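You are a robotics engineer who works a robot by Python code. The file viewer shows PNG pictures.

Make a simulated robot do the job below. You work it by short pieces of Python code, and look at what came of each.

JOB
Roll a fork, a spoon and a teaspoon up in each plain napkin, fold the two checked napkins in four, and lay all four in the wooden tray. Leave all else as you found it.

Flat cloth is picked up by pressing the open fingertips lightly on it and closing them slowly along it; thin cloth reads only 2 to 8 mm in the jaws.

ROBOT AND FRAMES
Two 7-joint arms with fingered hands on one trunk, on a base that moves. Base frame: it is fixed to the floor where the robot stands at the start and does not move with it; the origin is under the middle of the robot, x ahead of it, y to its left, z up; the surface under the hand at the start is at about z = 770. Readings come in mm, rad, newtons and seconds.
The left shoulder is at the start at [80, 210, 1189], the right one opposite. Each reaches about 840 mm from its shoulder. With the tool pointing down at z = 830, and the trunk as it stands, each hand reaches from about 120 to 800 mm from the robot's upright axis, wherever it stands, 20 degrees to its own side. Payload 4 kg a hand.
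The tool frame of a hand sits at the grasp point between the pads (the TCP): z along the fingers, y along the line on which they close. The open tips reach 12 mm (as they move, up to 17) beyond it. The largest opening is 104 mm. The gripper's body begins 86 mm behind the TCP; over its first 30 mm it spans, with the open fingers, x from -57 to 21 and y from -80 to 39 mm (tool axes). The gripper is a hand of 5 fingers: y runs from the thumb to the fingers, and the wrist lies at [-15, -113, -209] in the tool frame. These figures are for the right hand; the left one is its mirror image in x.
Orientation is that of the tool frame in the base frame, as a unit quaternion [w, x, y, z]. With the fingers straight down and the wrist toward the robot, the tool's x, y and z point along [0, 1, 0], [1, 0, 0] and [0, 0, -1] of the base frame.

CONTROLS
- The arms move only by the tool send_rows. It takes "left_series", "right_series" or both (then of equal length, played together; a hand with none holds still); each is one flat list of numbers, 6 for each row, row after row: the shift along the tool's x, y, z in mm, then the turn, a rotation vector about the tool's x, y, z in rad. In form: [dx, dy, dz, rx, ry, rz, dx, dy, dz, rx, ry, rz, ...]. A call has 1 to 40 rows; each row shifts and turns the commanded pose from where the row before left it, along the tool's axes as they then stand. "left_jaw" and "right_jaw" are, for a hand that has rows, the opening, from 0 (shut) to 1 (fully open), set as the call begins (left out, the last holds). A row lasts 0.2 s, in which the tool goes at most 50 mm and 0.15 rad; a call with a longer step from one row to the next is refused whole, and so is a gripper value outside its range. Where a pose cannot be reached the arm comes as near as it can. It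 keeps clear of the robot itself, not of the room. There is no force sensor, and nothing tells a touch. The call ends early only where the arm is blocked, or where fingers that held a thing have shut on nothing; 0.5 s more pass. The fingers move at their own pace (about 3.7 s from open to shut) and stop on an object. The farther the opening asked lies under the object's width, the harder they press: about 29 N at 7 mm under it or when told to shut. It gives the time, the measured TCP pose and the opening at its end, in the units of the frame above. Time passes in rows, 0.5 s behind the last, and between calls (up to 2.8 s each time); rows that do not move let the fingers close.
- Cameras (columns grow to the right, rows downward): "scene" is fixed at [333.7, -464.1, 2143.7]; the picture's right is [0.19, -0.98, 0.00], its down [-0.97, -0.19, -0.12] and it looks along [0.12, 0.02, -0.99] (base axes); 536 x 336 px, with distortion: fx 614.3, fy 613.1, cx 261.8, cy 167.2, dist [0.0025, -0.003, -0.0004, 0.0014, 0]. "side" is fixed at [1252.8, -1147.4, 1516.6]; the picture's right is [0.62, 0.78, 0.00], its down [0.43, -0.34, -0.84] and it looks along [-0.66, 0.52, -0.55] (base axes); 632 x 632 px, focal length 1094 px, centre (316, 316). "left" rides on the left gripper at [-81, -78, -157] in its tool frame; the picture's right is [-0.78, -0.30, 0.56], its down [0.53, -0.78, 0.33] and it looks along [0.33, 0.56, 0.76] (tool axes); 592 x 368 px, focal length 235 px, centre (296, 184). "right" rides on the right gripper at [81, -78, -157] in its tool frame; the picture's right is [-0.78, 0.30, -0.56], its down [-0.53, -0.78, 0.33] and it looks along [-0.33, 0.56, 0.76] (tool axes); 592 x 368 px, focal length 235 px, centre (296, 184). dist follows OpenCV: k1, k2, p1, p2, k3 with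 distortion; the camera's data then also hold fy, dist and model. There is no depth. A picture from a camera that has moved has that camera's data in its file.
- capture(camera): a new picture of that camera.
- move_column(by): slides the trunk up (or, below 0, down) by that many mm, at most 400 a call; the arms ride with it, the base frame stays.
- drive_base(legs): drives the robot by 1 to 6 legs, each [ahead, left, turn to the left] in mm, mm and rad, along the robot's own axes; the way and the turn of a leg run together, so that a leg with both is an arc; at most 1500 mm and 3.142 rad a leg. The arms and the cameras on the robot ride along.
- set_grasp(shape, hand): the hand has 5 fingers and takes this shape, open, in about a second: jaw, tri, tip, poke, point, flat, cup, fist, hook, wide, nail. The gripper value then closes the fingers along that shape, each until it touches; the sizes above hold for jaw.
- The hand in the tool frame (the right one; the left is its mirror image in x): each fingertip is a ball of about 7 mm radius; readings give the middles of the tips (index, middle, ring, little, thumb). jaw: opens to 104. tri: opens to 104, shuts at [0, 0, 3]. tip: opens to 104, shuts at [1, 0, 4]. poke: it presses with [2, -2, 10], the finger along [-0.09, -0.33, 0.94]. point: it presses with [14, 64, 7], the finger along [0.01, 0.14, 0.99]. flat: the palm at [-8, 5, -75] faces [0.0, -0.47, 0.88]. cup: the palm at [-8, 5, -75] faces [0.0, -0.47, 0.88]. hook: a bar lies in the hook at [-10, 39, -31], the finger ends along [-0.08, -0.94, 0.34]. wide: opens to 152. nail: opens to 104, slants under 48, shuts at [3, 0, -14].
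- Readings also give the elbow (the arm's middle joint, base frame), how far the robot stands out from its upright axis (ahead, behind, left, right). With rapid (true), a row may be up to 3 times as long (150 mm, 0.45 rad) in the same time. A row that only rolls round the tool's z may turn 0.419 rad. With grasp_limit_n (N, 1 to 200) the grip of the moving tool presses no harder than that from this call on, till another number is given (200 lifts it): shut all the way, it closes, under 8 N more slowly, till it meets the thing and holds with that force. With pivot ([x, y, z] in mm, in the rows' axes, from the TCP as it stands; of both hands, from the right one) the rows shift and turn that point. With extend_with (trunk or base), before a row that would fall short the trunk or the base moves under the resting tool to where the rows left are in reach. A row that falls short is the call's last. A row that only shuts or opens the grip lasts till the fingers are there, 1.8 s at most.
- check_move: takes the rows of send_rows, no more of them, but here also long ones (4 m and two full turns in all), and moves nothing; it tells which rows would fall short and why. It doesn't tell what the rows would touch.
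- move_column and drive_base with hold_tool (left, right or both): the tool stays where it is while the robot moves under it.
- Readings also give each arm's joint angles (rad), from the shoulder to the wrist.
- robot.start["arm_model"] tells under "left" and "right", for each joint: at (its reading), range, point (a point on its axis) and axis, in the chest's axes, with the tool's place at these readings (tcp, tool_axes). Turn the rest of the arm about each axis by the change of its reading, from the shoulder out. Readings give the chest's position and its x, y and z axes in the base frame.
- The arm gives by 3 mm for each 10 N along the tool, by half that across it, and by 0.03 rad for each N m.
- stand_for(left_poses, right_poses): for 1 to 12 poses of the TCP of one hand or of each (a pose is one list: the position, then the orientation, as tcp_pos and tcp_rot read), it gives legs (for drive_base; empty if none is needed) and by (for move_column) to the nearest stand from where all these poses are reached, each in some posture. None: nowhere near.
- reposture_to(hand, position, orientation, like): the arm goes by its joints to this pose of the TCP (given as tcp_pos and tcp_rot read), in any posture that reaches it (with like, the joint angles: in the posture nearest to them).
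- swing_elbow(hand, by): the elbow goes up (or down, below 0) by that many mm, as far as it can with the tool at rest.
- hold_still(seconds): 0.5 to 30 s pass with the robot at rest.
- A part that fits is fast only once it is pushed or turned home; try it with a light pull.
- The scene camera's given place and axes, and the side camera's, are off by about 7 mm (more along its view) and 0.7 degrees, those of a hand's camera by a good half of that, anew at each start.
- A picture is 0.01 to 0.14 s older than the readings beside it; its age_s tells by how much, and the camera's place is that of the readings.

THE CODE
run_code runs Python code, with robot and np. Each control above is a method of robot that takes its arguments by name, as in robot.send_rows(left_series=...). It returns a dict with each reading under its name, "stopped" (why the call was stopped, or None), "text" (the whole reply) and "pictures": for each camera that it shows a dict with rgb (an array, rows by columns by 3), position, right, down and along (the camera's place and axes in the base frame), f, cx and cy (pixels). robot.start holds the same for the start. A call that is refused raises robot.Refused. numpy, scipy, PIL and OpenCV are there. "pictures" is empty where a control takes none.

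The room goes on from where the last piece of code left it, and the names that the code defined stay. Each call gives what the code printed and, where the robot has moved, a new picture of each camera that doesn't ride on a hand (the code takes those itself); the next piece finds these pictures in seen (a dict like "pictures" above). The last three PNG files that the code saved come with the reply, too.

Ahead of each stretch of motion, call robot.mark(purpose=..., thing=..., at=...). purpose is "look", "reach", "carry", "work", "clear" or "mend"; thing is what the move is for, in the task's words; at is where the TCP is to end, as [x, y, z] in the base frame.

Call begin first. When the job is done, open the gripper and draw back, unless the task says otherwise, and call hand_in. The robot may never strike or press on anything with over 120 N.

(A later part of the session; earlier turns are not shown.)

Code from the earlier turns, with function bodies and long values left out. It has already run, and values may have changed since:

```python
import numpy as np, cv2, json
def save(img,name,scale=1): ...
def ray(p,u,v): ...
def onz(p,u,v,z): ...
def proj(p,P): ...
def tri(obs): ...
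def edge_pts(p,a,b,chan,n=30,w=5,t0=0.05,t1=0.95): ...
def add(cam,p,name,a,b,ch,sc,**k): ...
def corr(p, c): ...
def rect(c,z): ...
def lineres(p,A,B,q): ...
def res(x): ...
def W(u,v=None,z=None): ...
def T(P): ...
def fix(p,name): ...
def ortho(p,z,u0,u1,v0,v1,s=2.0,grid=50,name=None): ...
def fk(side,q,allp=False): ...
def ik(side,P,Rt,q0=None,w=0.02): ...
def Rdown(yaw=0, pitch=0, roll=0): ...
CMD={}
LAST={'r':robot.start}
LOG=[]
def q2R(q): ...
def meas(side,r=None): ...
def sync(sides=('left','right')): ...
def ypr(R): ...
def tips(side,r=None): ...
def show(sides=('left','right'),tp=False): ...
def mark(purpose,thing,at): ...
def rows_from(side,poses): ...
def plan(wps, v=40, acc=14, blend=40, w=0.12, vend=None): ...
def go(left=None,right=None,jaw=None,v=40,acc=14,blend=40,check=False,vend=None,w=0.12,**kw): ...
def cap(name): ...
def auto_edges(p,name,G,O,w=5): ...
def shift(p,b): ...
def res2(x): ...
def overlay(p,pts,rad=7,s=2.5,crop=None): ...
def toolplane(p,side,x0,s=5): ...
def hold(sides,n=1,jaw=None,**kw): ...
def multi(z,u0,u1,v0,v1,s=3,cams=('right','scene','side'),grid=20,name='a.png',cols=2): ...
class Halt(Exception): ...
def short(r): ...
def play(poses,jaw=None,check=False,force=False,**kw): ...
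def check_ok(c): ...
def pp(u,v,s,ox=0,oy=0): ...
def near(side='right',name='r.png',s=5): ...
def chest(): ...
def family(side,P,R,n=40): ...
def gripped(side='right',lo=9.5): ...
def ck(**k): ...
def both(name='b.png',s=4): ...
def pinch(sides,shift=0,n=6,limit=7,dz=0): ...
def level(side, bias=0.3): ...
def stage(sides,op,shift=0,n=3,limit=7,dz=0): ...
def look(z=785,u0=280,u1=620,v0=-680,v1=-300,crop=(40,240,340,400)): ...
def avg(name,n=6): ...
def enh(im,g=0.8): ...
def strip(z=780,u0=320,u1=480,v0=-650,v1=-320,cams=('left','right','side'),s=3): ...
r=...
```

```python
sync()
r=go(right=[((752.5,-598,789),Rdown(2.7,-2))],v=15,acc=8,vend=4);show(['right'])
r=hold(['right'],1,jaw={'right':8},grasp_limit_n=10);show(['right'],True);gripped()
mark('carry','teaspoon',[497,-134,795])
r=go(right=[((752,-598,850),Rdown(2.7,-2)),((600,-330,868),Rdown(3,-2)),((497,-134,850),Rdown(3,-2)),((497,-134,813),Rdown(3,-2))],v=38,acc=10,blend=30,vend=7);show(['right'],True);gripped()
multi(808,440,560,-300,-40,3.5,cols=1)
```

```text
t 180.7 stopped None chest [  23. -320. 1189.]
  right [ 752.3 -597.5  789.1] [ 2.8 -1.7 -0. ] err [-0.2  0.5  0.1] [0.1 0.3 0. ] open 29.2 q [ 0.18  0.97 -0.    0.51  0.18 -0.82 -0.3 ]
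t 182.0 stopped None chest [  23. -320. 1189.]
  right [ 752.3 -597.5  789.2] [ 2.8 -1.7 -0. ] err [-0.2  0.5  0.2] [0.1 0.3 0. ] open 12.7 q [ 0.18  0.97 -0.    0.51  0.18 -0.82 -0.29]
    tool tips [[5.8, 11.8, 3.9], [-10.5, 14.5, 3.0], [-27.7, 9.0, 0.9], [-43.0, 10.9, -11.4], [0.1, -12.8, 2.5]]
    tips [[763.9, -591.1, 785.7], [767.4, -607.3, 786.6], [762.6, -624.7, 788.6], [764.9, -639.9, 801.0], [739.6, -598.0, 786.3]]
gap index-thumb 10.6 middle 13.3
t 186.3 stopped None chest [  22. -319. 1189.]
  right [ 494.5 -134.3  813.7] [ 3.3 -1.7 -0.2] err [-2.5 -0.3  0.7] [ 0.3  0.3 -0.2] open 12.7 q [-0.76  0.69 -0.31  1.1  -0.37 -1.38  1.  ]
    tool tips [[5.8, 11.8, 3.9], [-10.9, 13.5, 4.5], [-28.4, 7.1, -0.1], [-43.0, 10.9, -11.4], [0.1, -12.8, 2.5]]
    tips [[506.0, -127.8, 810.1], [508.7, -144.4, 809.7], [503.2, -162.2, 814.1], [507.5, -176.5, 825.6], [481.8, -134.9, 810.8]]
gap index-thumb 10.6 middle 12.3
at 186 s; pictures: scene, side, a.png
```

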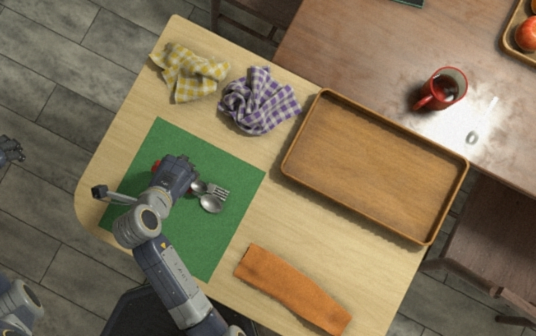

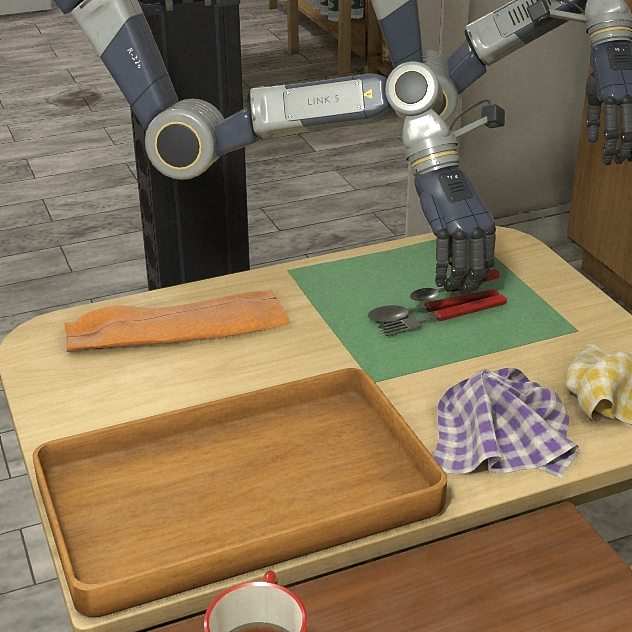

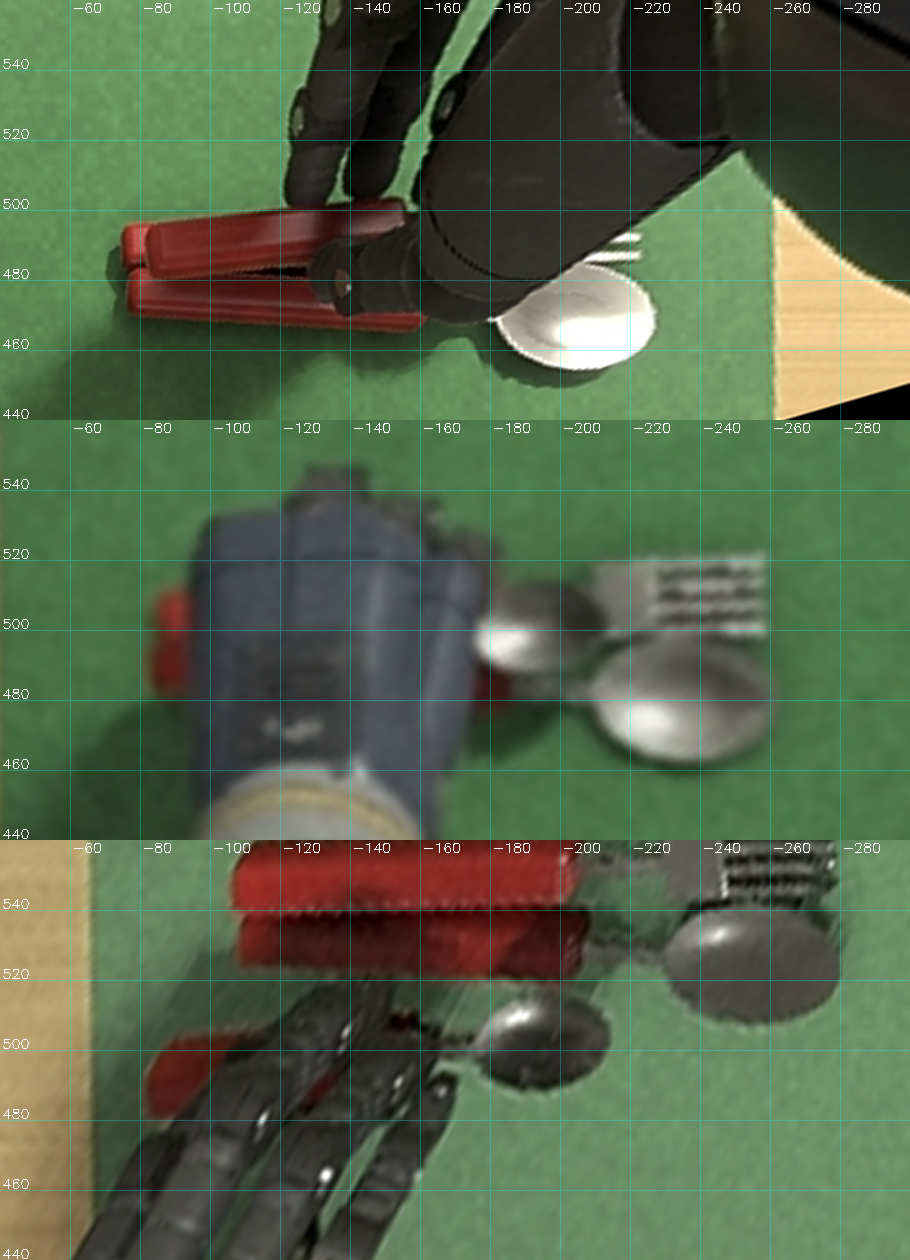

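```python
sync()
r=go(right=[((496.7,-134,794),Rdown(-3,-2))],v=8,acc=5,vend=3,w=0.06);show(['right'])
mark('clear','teaspoon',[497,-134,825])
r=hold(['right'],1,jaw={'right':25});sync()
RL=Rdown(-2,0.7);RR=Rdown(2,0.7)
mark('reach','green napkin',[569,-282,797])
r=go(right=[((497,-134,840),None),((560,-282,845),RR),((569,-282,797),RR)],left=[((380,150,880),Rdown(-12)),((555,-45,850),RL),((569,-57,797),RL)],jaw={'left':40,'right':40},v=30,vend=6);show(tp=True)
multi(771.5,450,630,-340,0,2.5,cams=('left','right'),cols=2)
ortho(cap('scene'),780,440,620,-330,-10,3,name='b.png',grid=20);
```

```text
t 187.5 stopped None chest [  22. -319. 1189.]
  right [ 496.4 -133.9  793.7] [-3.1 -2.3  0.1] err [-0.3  0.1 -0.3] [-0.1 -0.3  0.1] open 12.7 q [-0.8   0.7  -0.31  0.99 -0.42 -1.37  1.15]
t 192.3 stopped None chest [  23. -320. 1189.]
  left [568.  -58.5 796.4] [-2.3  0.9  0.1] err [-1.  -1.5 -0.6] [-0.3  0.2  0.1] open 41.0 q [ 0.66  0.41 -0.64  1.52  0.27 -1.22 -0.04]
    tool tips [[-6.4, 27.2, 4.2], [11.6, 27.2, 4.0], [26.8, 27.3, 1.7], [42.5, 29.8, -11.4], [0.2, -27.8, 2.9]]
    tips [[594.9, -66.0, 791.8], [595.6, -48.0, 792.0], [596.4, -32.8, 794.3], [599.7, -17.3, 807.4], [540.2, -57.2, 793.9]]
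  right [ 569.4 -282.1  796.7] [ 2.   0.7 -0. ] err [ 0.4 -0.1 -0.3] [0. 0. 0.] open 39.7 q [-0.41  0.54 -0.24  1.27 -0.24 -1.27  0.63]
    tool tips [[5.8, 26.9, 4.3], [-11.2, 27.0, 3.9], [-28.2, 27.6, 1.1], [-41.9, 29.2, -11.7], [0.5, -27.7, 2.7]]
    tips [[596.1, -275.4, 792.1], [596.7, -292.4, 792.5], [598.0, -309.3, 795.3], [600.2, -323.0, 808.0], [541.7, -282.6, 794.4]]
at 192 s; pictures: scene, side, a.png, b.png
```

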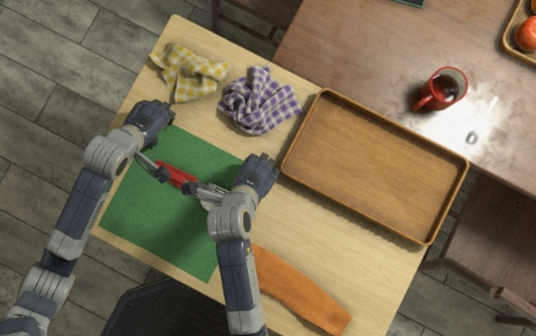

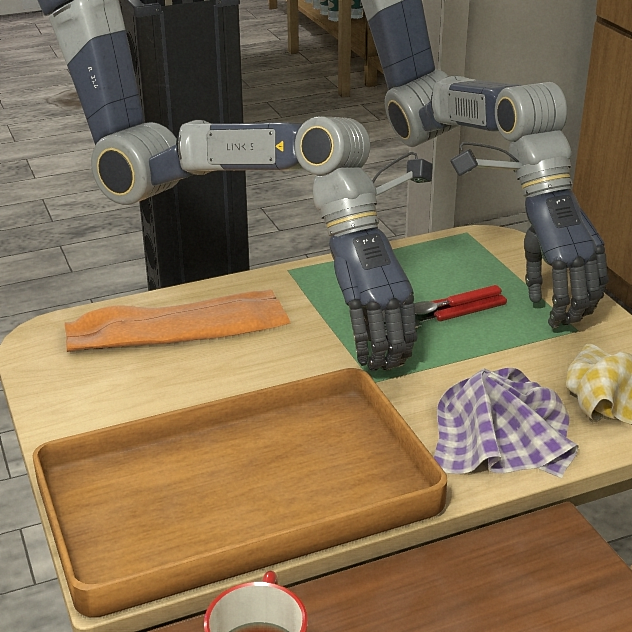

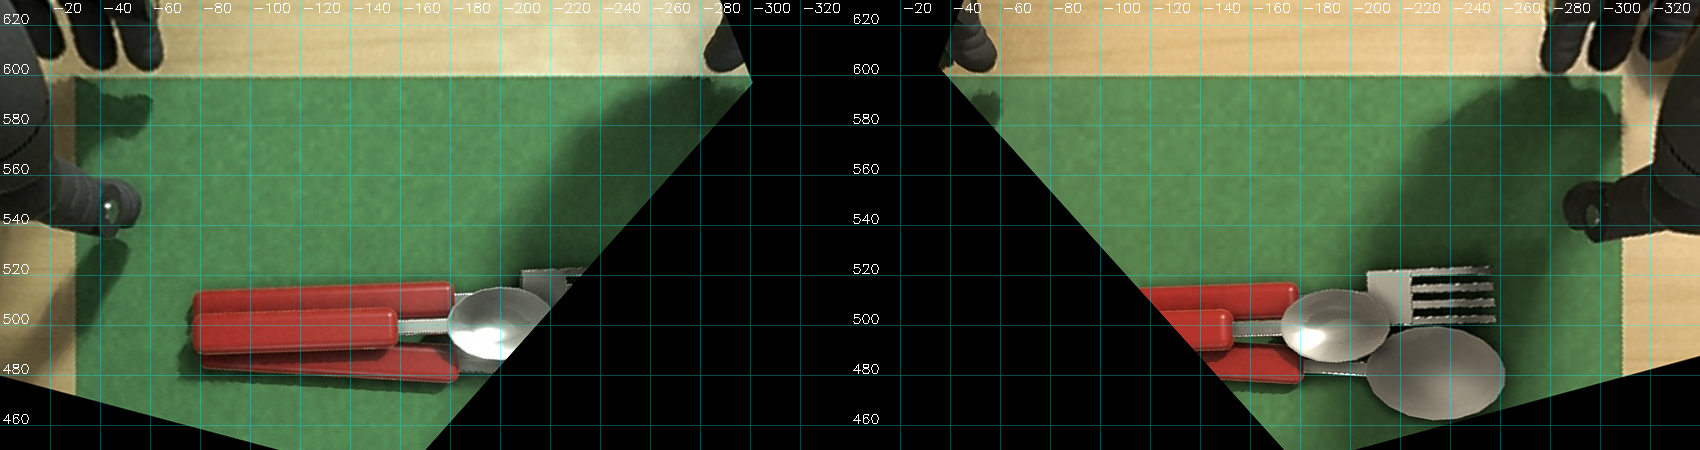

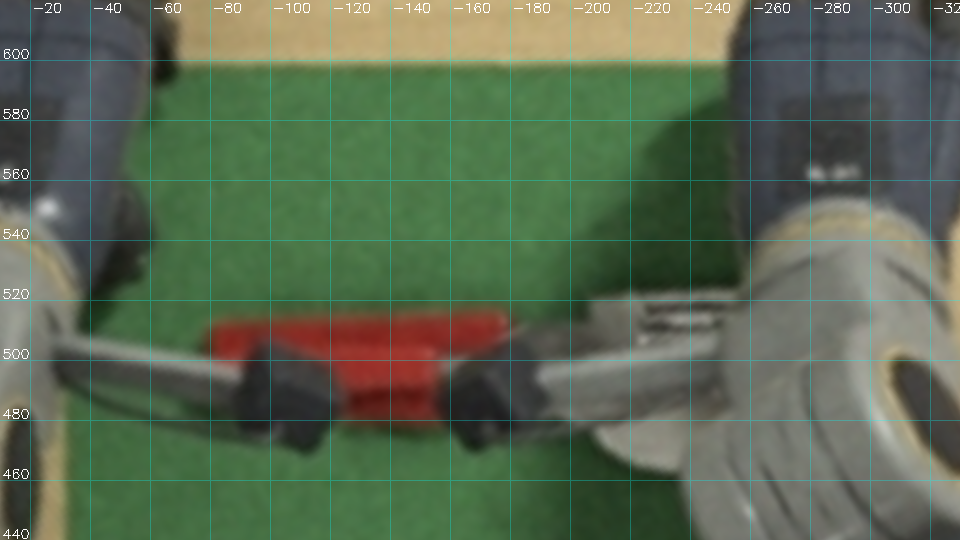

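```python
sync()
r=go(left=[((568,-58,780.2),Rdown(-2,0.1))],right=[((568,-281,780.3),Rdown(2,0.1))],v=7,acc=5,vend=2.5);show(tp=True)
mark('work','green napkin',[552,-281,780])
try: r=stage(['left','right'],0,shift=-16,n=8,dz=-0.3)
except Halt: sync()
show(tp=True);both();save(cap('side')['rgb'][250:410,290:630],'d.png',4)
```

```text
t 193.5 stopped None chest [  22. -320. 1189.]
  left [568.6 -57.9 782. ] [-1.8 -0.3  0.1] err [0.6 0.1 1.8] [ 0.2 -0.4  0.1] open 41.0 q [ 0.67  0.38 -0.64  1.5   0.26 -1.15 -0.06]
    tool tips [[-6.4, 27.2, 4.2], [11.6, 27.2, 4.0], [26.8, 27.3, 1.7], [42.5, 29.8, -11.4], [0.2, -27.8, 2.9]]
    tips [[595.6, -65.2, 777.9], [596.2, -47.2, 778.2], [596.7, -32.0, 780.5], [599.6, -16.4, 793.6], [540.8, -56.9, 778.9]]
  right [ 568.3 -281.1  782.6] [ 2.  -0.1  0.2] err [ 0.3 -0.1  2.3] [ 0.  -0.2  0.2] open 40.0 q [-0.41  0.52 -0.24  1.25 -0.26 -1.22  0.65]
    tool tips [[5.8, 26.9, 4.3], [-11.2, 27.0, 3.9], [-28.2, 27.6, 1.1], [-41.9, 29.2, -11.7], [0.5, -27.7, 2.7]]
    tips [[595.0, -274.3, 778.4], [595.7, -291.3, 778.7], [596.9, -308.3, 781.5], [598.9, -322.0, 794.2], [540.6, -281.5, 779.8]]
t 195.6 stopped None chest [  22. -320. 1189.]
  left [552.2 -57.7 782.9] [-1.8 -0.3  0.1] err [ 0.2 -0.3  3. ] [ 0.2 -0.4  0.1] open 0.0 q [ 0.7   0.32 -0.63  1.56  0.24 -1.17 -0.09]
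    tool tips [[-6.8, 2.9, 4.0], [10.8, 1.5, 3.5], [28.8, 0.2, 0.8], [43.1, 2.5, -12.6], [0.1, -10.7, 4.3]]
    tips [[554.9, -64.6, 778.9], [554.0, -47.0, 779.4], [553.3, -28.9, 782.1], [555.9, -14.7, 795.6], [541.5, -57.3, 778.5]]
  right [ 553.1 -281.1  783.3] [ 2.  -0.2  0.4] err [1.1 0.4 3.3] [ 0.  -0.3  0.4] open 0.0 q [-0.42  0.48 -0.25  1.31 -0.27 -1.24  0.66]
    tool tips [[6.5, 1.7, 3.3], [-10.1, 1.2, 3.4], [-26.6, -0.5, 0.2], [-42.5, 1.9, -13.0], [-0.8, -10.8, 3.8]]
    tips [[554.6, -274.6, 780.1], [554.7, -291.2, 779.8], [553.5, -307.7, 782.9], [556.4, -323.6, 796.0], [542.4, -282.3, 779.5]]
at 196 s; pictures: scene, side, b.png, d.png
```

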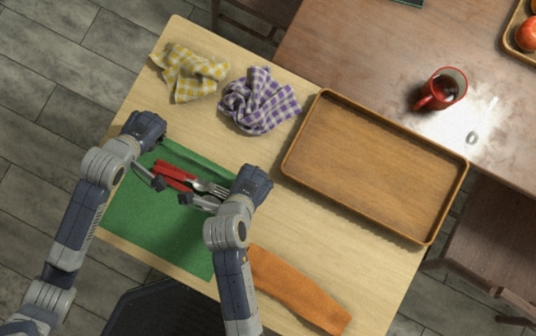

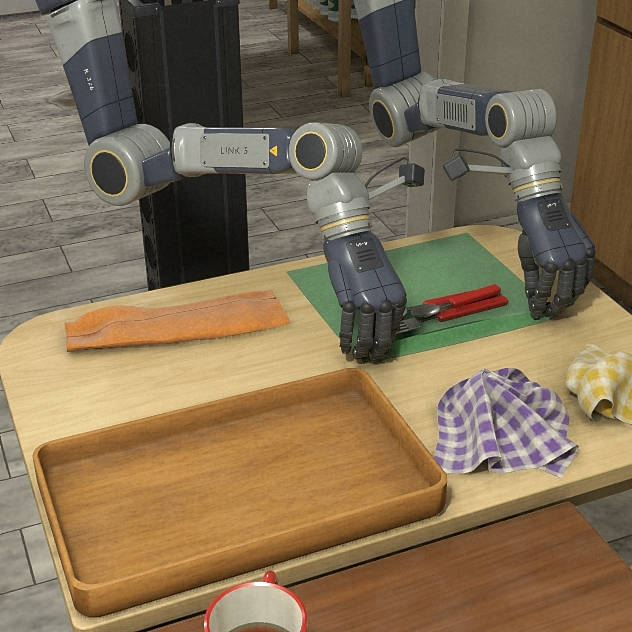

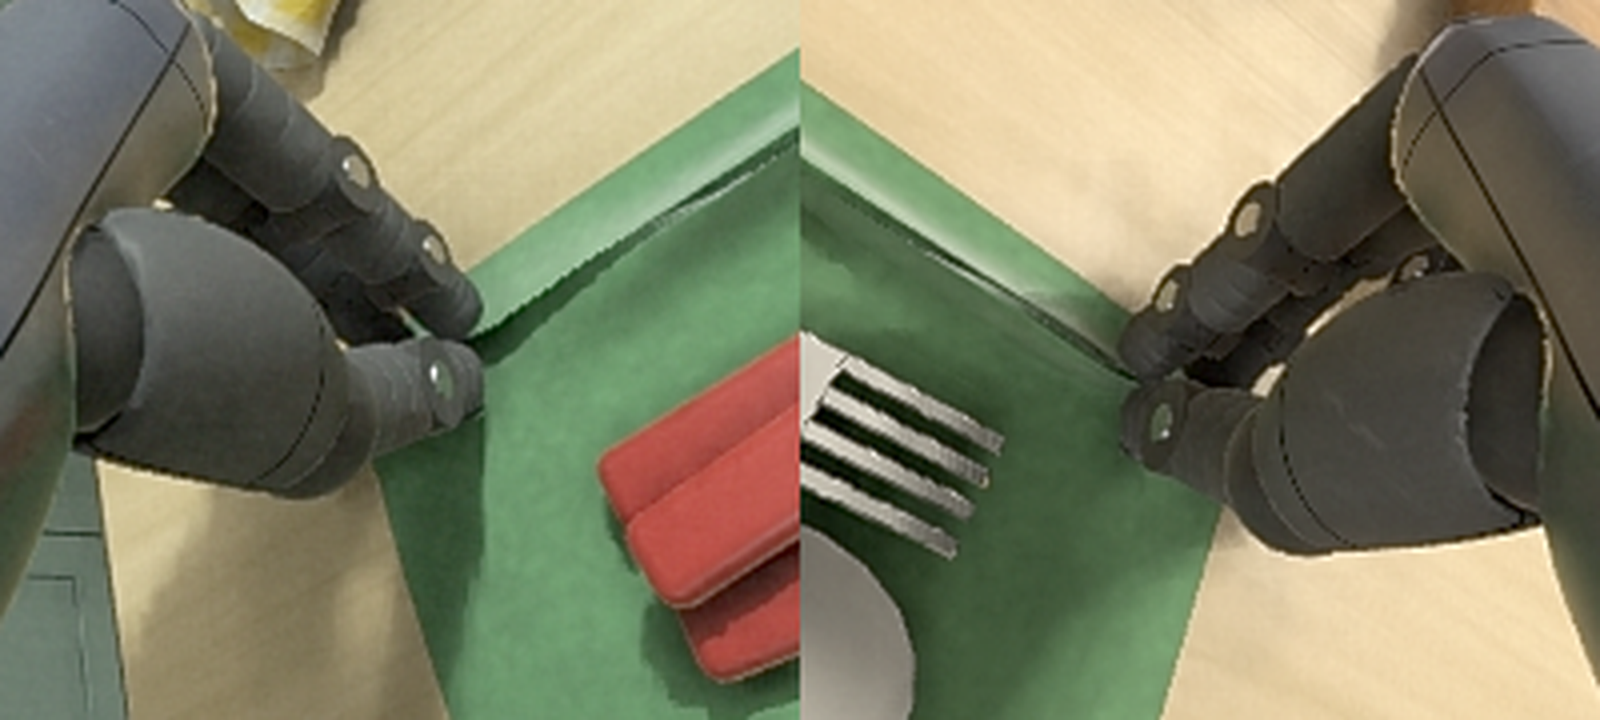

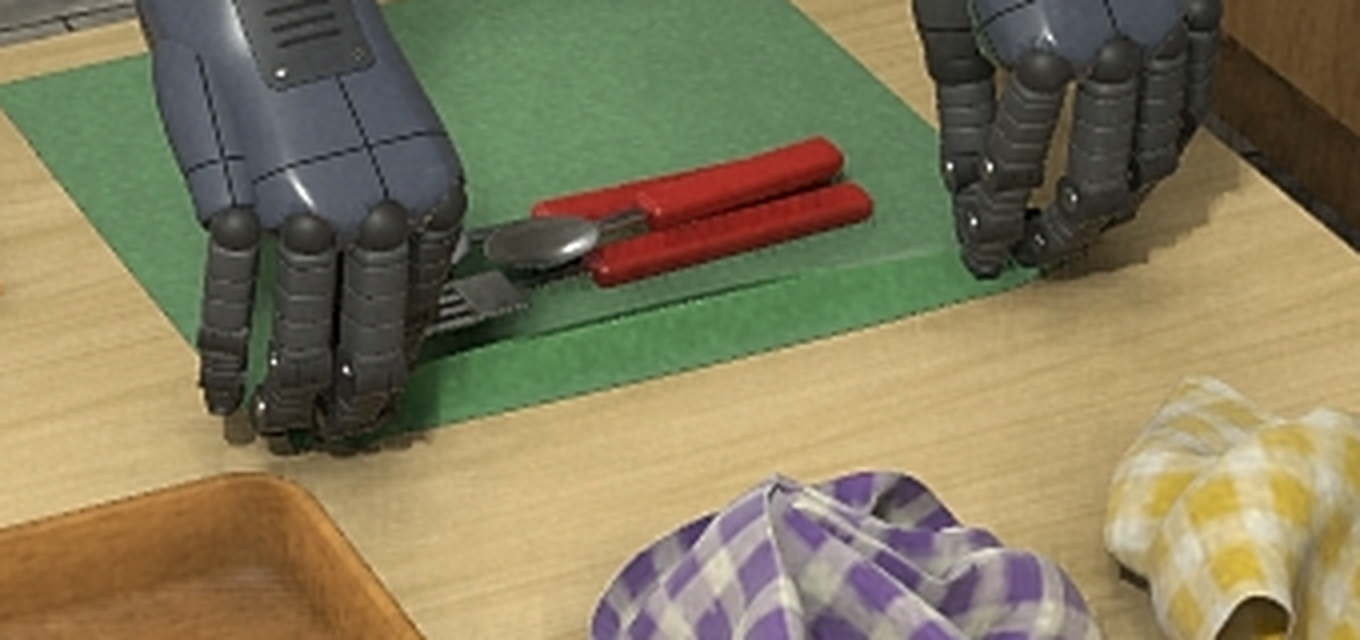

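```python
mark('work','green napkin',[540,-281,812])
r=go(left=[((550,-58,798),Rdown(-2,-2)),((540,-58.5,812),Rdown(-2,-8))],right=[((550,-281,798),Rdown(2,-2)),((540,-280.5,812),Rdown(2,-8))],v=8,acc=4,blend=8,w=0.07)
show(tp=True)
def lookg(z=785,u0=280,u1=640,crop=(270,220,630,410)):
    ortho(cap('scene'),z,u0,u1,-360,40,2.2,name='a.png',grid=20)
    save(cap('side')['rgb'][crop[1]:crop[3],crop[0]:crop[2]],'d.png',3.6)
    save(np.hstack([cap('left')['rgb'],cap('right')['rgb']]),'b.png',1.35)
lookg()
```

```text
t 197.5 stopped None chest [  22. -320. 1189.]
  left [539.7 -58.3 812.4] [-1.8 -8.3  0.2] err [-0.3  0.2  0.4] [ 0.2 -0.3  0.2] open 0.0 q [ 0.76  0.19 -0.61  1.74  0.24 -1.1  -0.17]
    tool tips [[-6.5, 1.0, 3.8], [12.0, -0.8, 3.5], [28.8, 0.2, 0.8], [43.1, 2.5, -12.6], [0.3, -9.5, 3.9]]
    tips [[541.0, -64.9, 808.8], [539.7, -46.3, 808.9], [540.9, -29.5, 811.8], [541.7, -15.3, 825.4], [530.8, -57.7, 807.2]]
  right [ 540.  -280.9  812.2] [ 1.9 -7.9  0.4] err [ 0.  -0.4  0.2] [-0.1  0.1  0.4] open 0.0 q [-0.44  0.38 -0.28  1.48 -0.39 -1.23  0.72]
    tool tips [[7.2, 2.5, 3.8], [-10.8, 1.1, 5.3], [-26.6, -0.5, 0.2], [-42.5, 1.9, -13.0], [-0.7, -10.2, 3.4]]
    tips [[542.8, -273.6, 808.8], [542.2, -291.6, 807.0], [540.4, -307.5, 811.7], [541.5, -323.4, 825.0], [530.4, -281.9, 807.4]]
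at 198 s; pictures: scene, side, a.png, d.png, b.png
```

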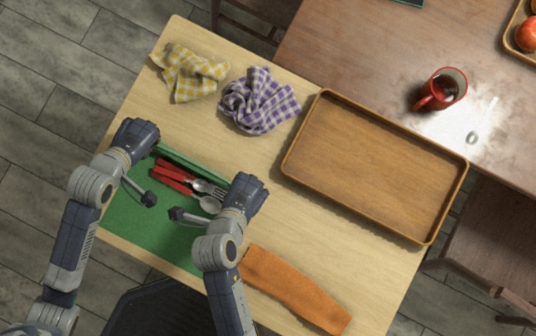

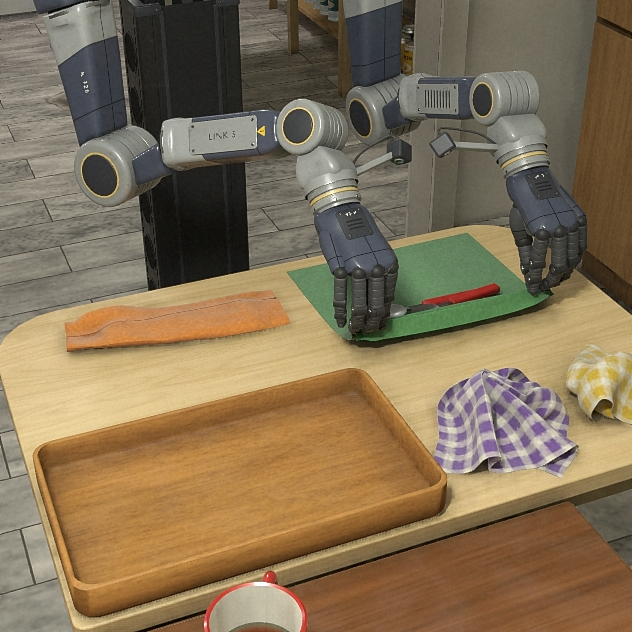

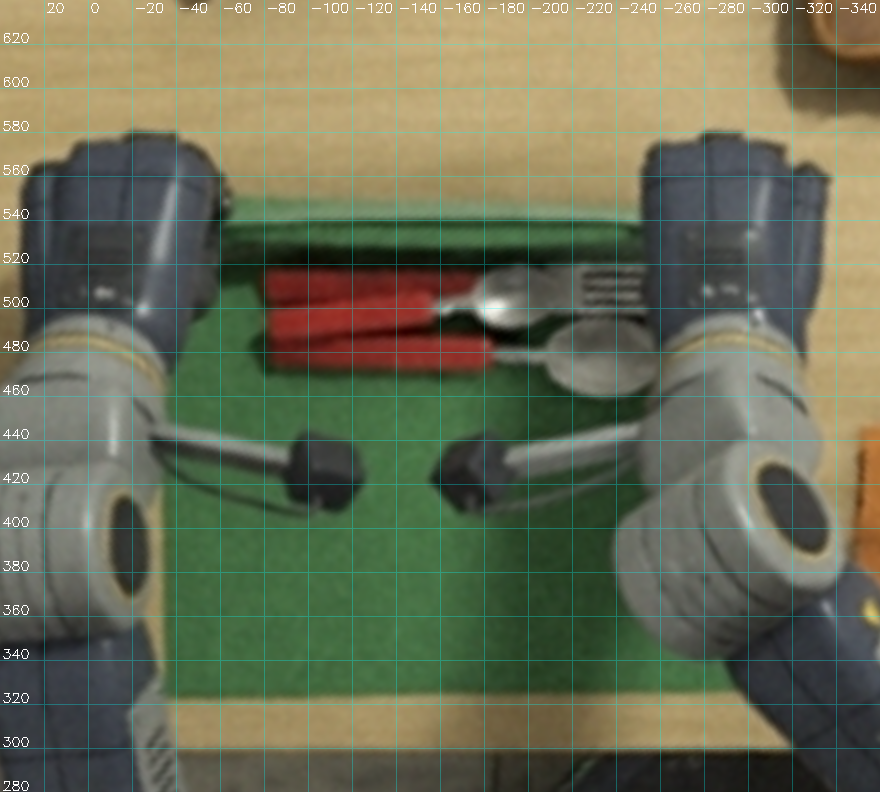

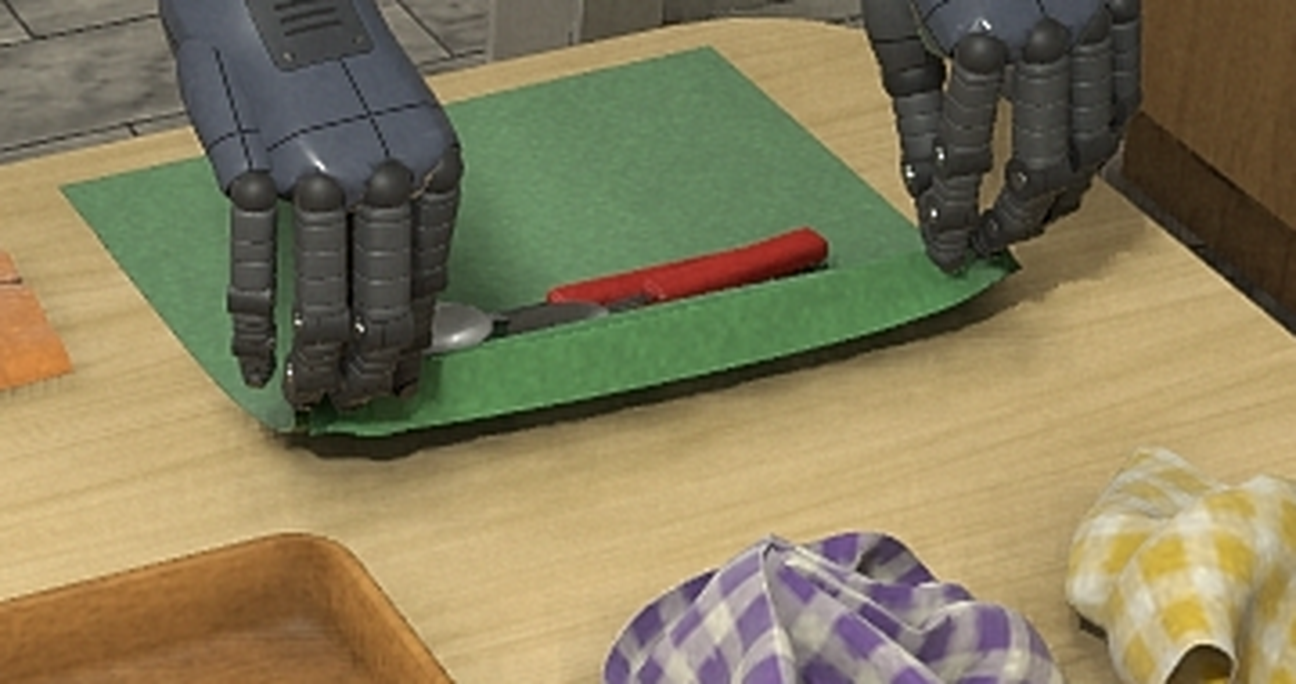

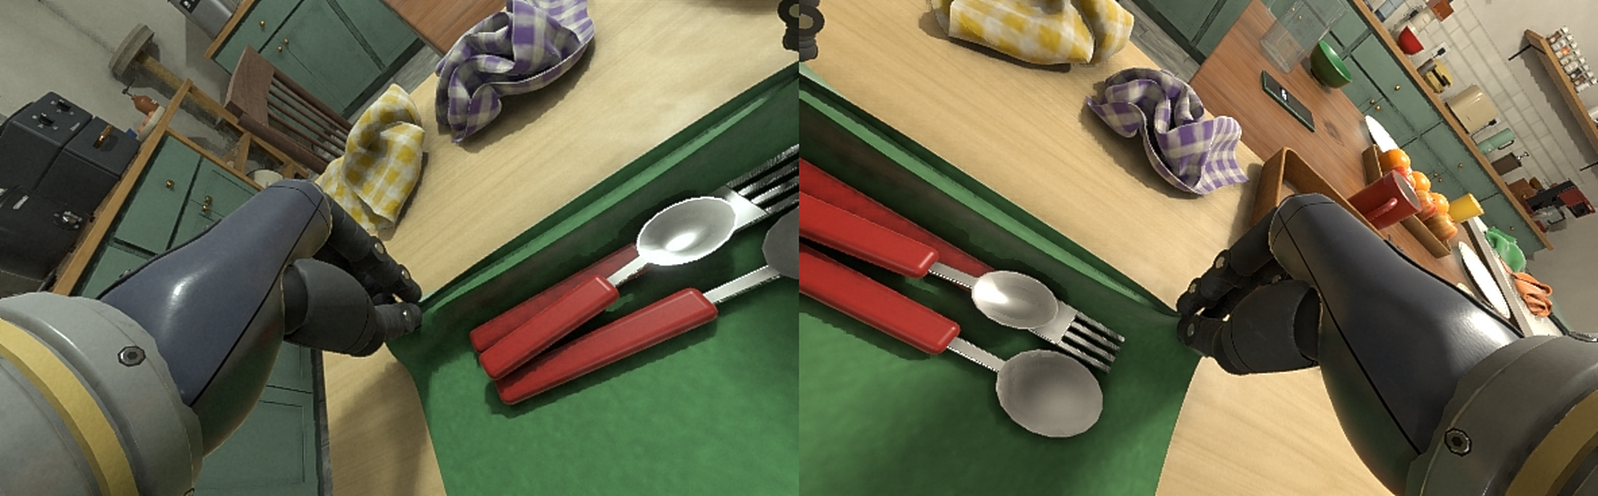

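```python
mark('work','green napkin',[495,-280,803])
r=go(left=[((520,-59,815),Rdown(-2,-20)),((495,-59,804),Rdown(-2,-33))],right=[((520,-280,815),Rdown(2,-20)),((495,-280,804),Rdown(2,-33))],v=8,acc=4,blend=10,w=0.08)
show(tp=True);lookg()
```

```text
t 199.8 stopped None chest [  22. -320. 1189.]
  left [494.7 -58.6 804.3] [ -1.9 -32.9   0.3] err [-0.3  0.4  0.3] [0.1 0.1 0.3] open 0.0 q [ 0.88 -0.3  -0.39  1.82  0.88 -0.62 -1.11]
    tool tips [[-6.5, 1.0, 3.8], [12.0, -0.8, 3.5], [28.8, 0.2, 0.8], [43.1, 2.5, -12.6], [0.3, -9.5, 3.9]]
    tips [[497.4, -65.2, 801.6], [496.3, -46.6, 801.0], [496.2, -29.8, 803.9], [491.3, -15.4, 816.4], [488.9, -58.1, 795.9]]
  right [ 495.1 -280.6  804. ] [  2.1 -32.8   0.2] err [ 0.1 -0.6  0. ] [0.1 0.2 0.2] open 0.0 q [-0.51  0.04 -0.39  1.56 -1.09 -0.93  1.25]
    tool tips [[7.2, 2.5, 3.8], [-10.8, 1.1, 5.3], [-26.6, -0.5, 0.2], [-42.5, 1.9, -13.0], [-0.7, -10.2, 3.4]]
    tips [[498.9, -273.3, 802.2], [499.3, -291.3, 800.1], [495.8, -307.2, 803.5], [491.2, -323.3, 815.8], [488.4, -281.6, 795.6]]
at 200 s; pictures: scene, side, a.png, d.png, b.png
```

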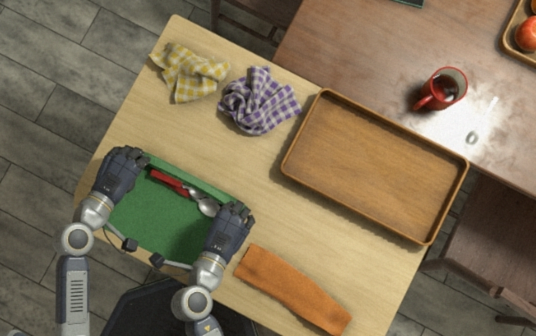

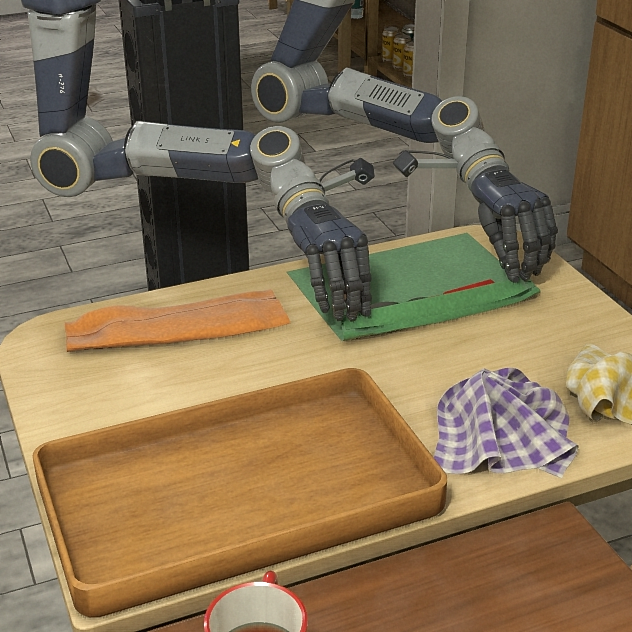

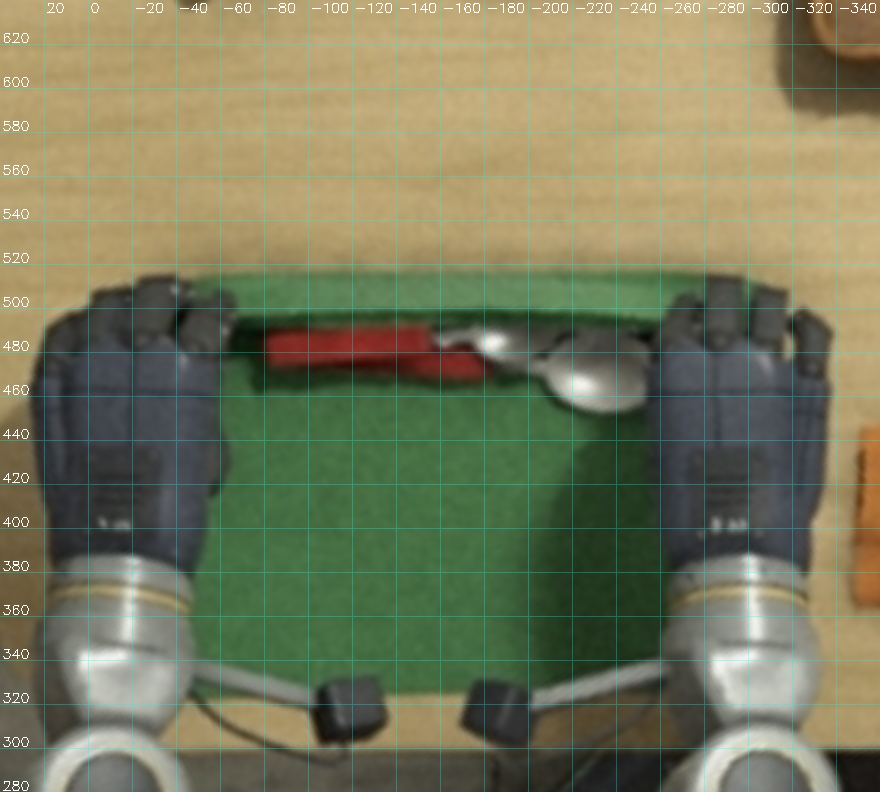

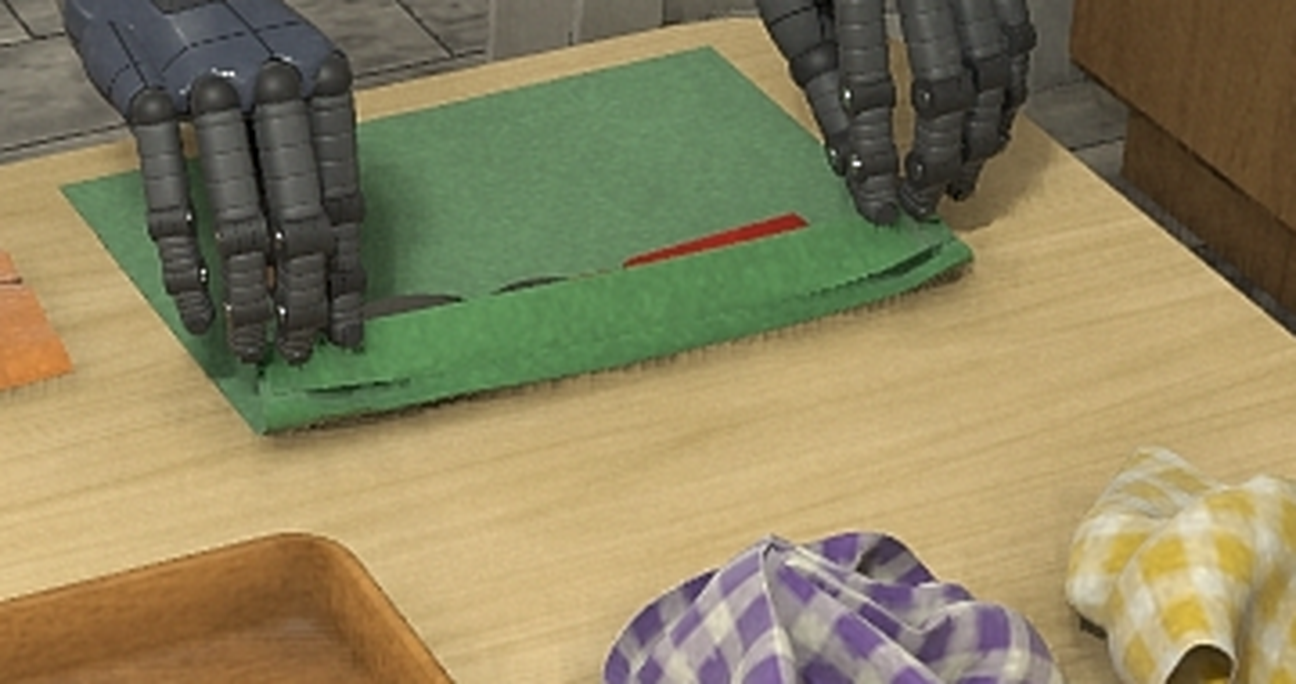

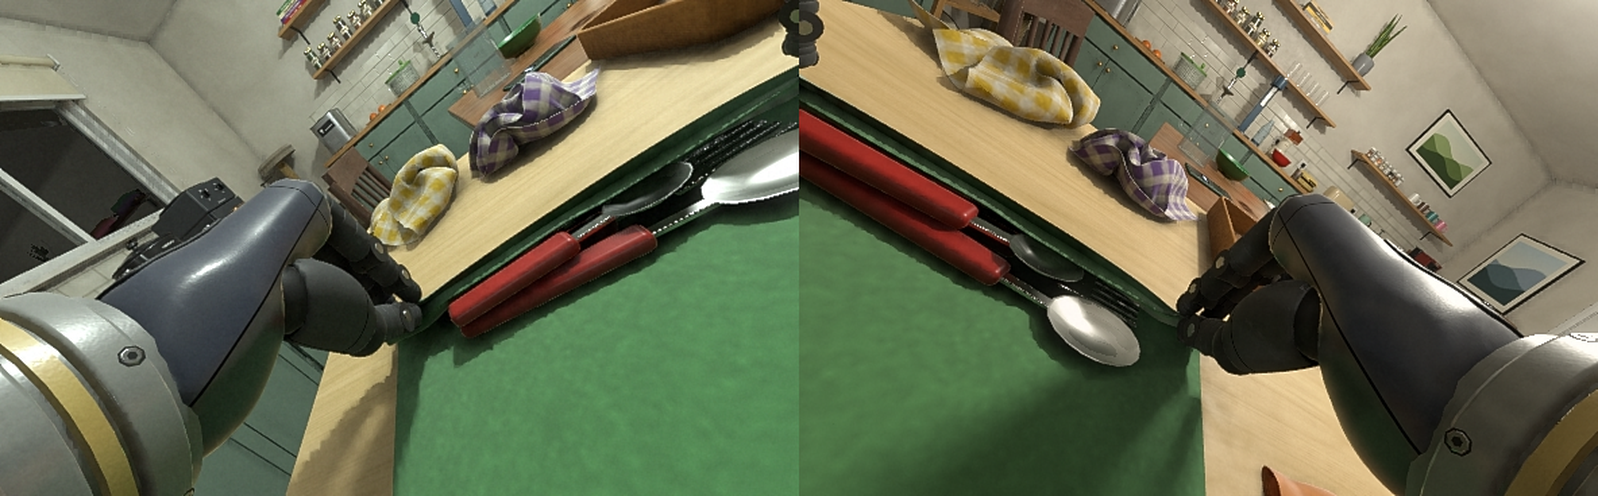

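```python
show(['left','right'],True)
```

```text
t 199.8 stopped None chest [  22. -320. 1189.]
  left [494.7 -58.6 804.3] [ -1.9 -32.9   0.3] err [-0.3  0.4  0.3] [0.1 0.1 0.3] open 0.0 q [ 0.88 -0.3  -0.39  1.82  0.88 -0.62 -1.11]
    tool tips [[-6.5, 1.0, 3.8], [12.0, -0.8, 3.5], [28.8, 0.2, 0.8], [43.1, 2.5, -12.6], [0.3, -9.5, 3.9]]
    tips [[497.4, -65.2, 801.6], [496.3, -46.6, 801.0], [496.2, -29.8, 803.9], [491.3, -15.4, 816.4], [488.9, -58.1, 795.9]]
  right [ 495.1 -280.6  804. ] [  2.1 -32.8   0.2] err [ 0.1 -0.6  0. ] [0.1 0.2 0.2] open 0.0 q [-0.51  0.04 -0.39  1.56 -1.09 -0.93  1.25]
    tool tips [[7.2, 2.5, 3.8], [-10.8, 1.1, 5.3], [-26.6, -0.5, 0.2], [-42.5, 1.9, -13.0], [-0.7, -10.2, 3.4]]
    tips [[498.9, -273.3, 802.2], [499.3, -291.3, 800.1], [495.8, -307.2, 803.5], [491.2, -323.3, 815.8], [488.4, -281.6, 795.6]]
at 200 s; pictures: none, as the robot has not moved
```

```python
lookg()
save(cap('side')['rgb'],'c.png',1.6)
```

```text
at 200 s; pictures: d.png, b.png, c.png
```

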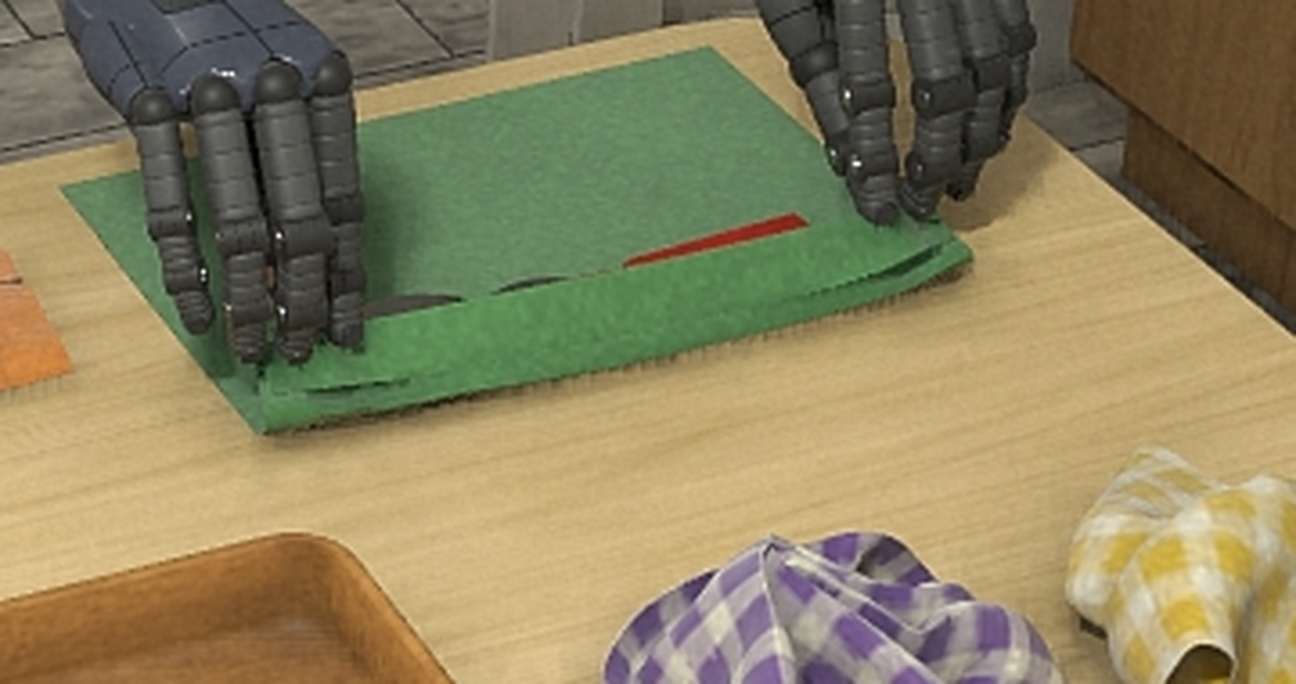

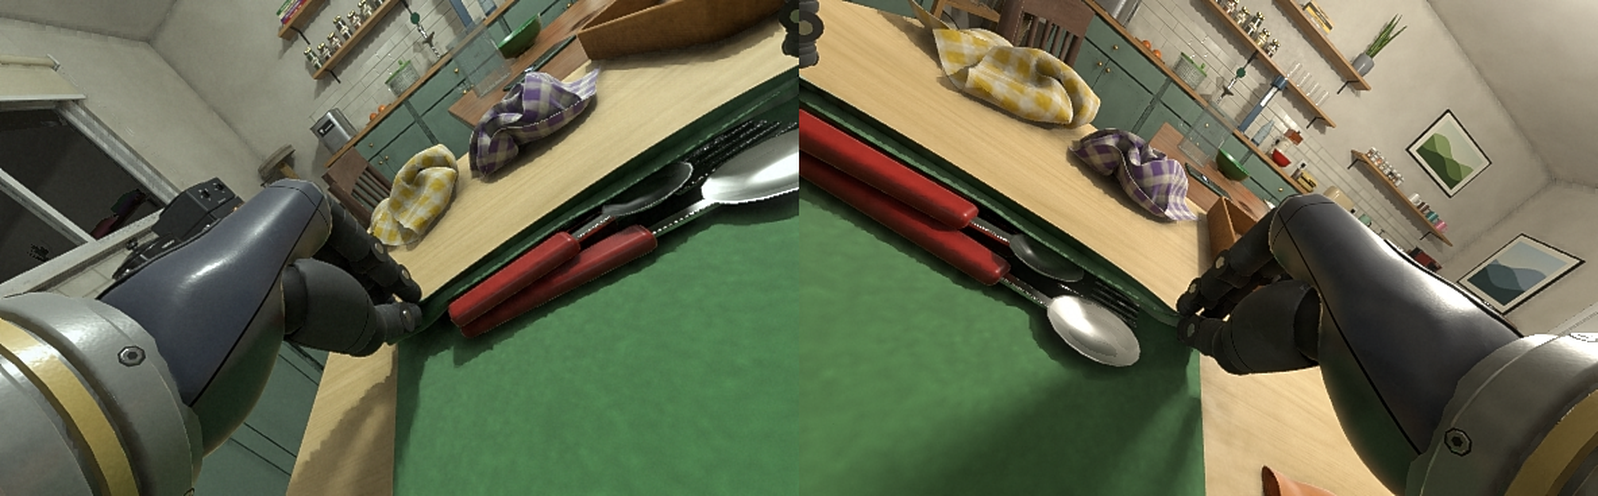

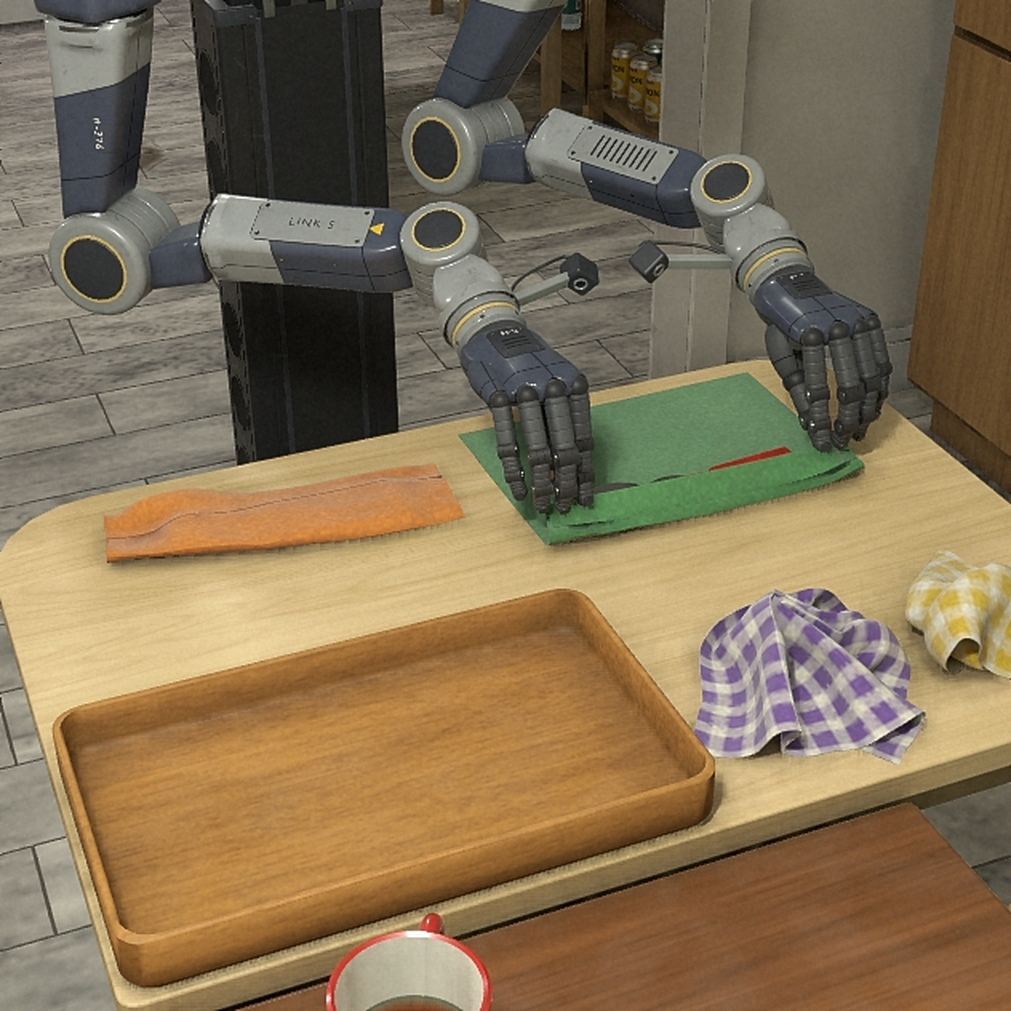

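```python
for r in LOG[-7:]:
    try:
        print(round(r['time'],1) if 'time' in r else '', [k for k in r.keys()][:0], T(np.array(r['left']['tcp_pos'])).round() if 'left' in r else '')
    except Exception as e: print(list(r.keys()));break
mark('work','green napkin',(470,-170,808))
RL=CMD['left'][1];RR=CMD['right'][1]
go(left=[((484,-59,812),RL),((470,-59,809),RL)],right=[((484,-280,812),RR),((470,-280,809),RR)],v=6,acc=3,blend=8)
show(['left','right'],False)
lookg()
```

```text
187.5 [] 
188.8 [] 
192.3 [] 
193.5 [] 
195.6 [] 
197.5 [] 
199.8 [] 
t 201.8 stopped None chest [  22. -320. 1189.]
  left [470.  -59.2 809.1] [ -1.9 -32.9   0.3] err [ 0.  -0.2  0.1] [0.1 0.1 0.3] open 0.0 q [ 0.87 -0.38 -0.31  1.89  0.94 -0.67 -1.18]
  right [ 469.5 -280.5  808.7] [  2.  -32.8   0.2] err [-0.5 -0.5 -0.3] [0.  0.2 0.2] open 0.0 q [-0.53 -0.01 -0.41  1.63 -1.12 -0.98  1.27]
at 202 s; pictures: scene, side, a.png, d.png, b.png
```

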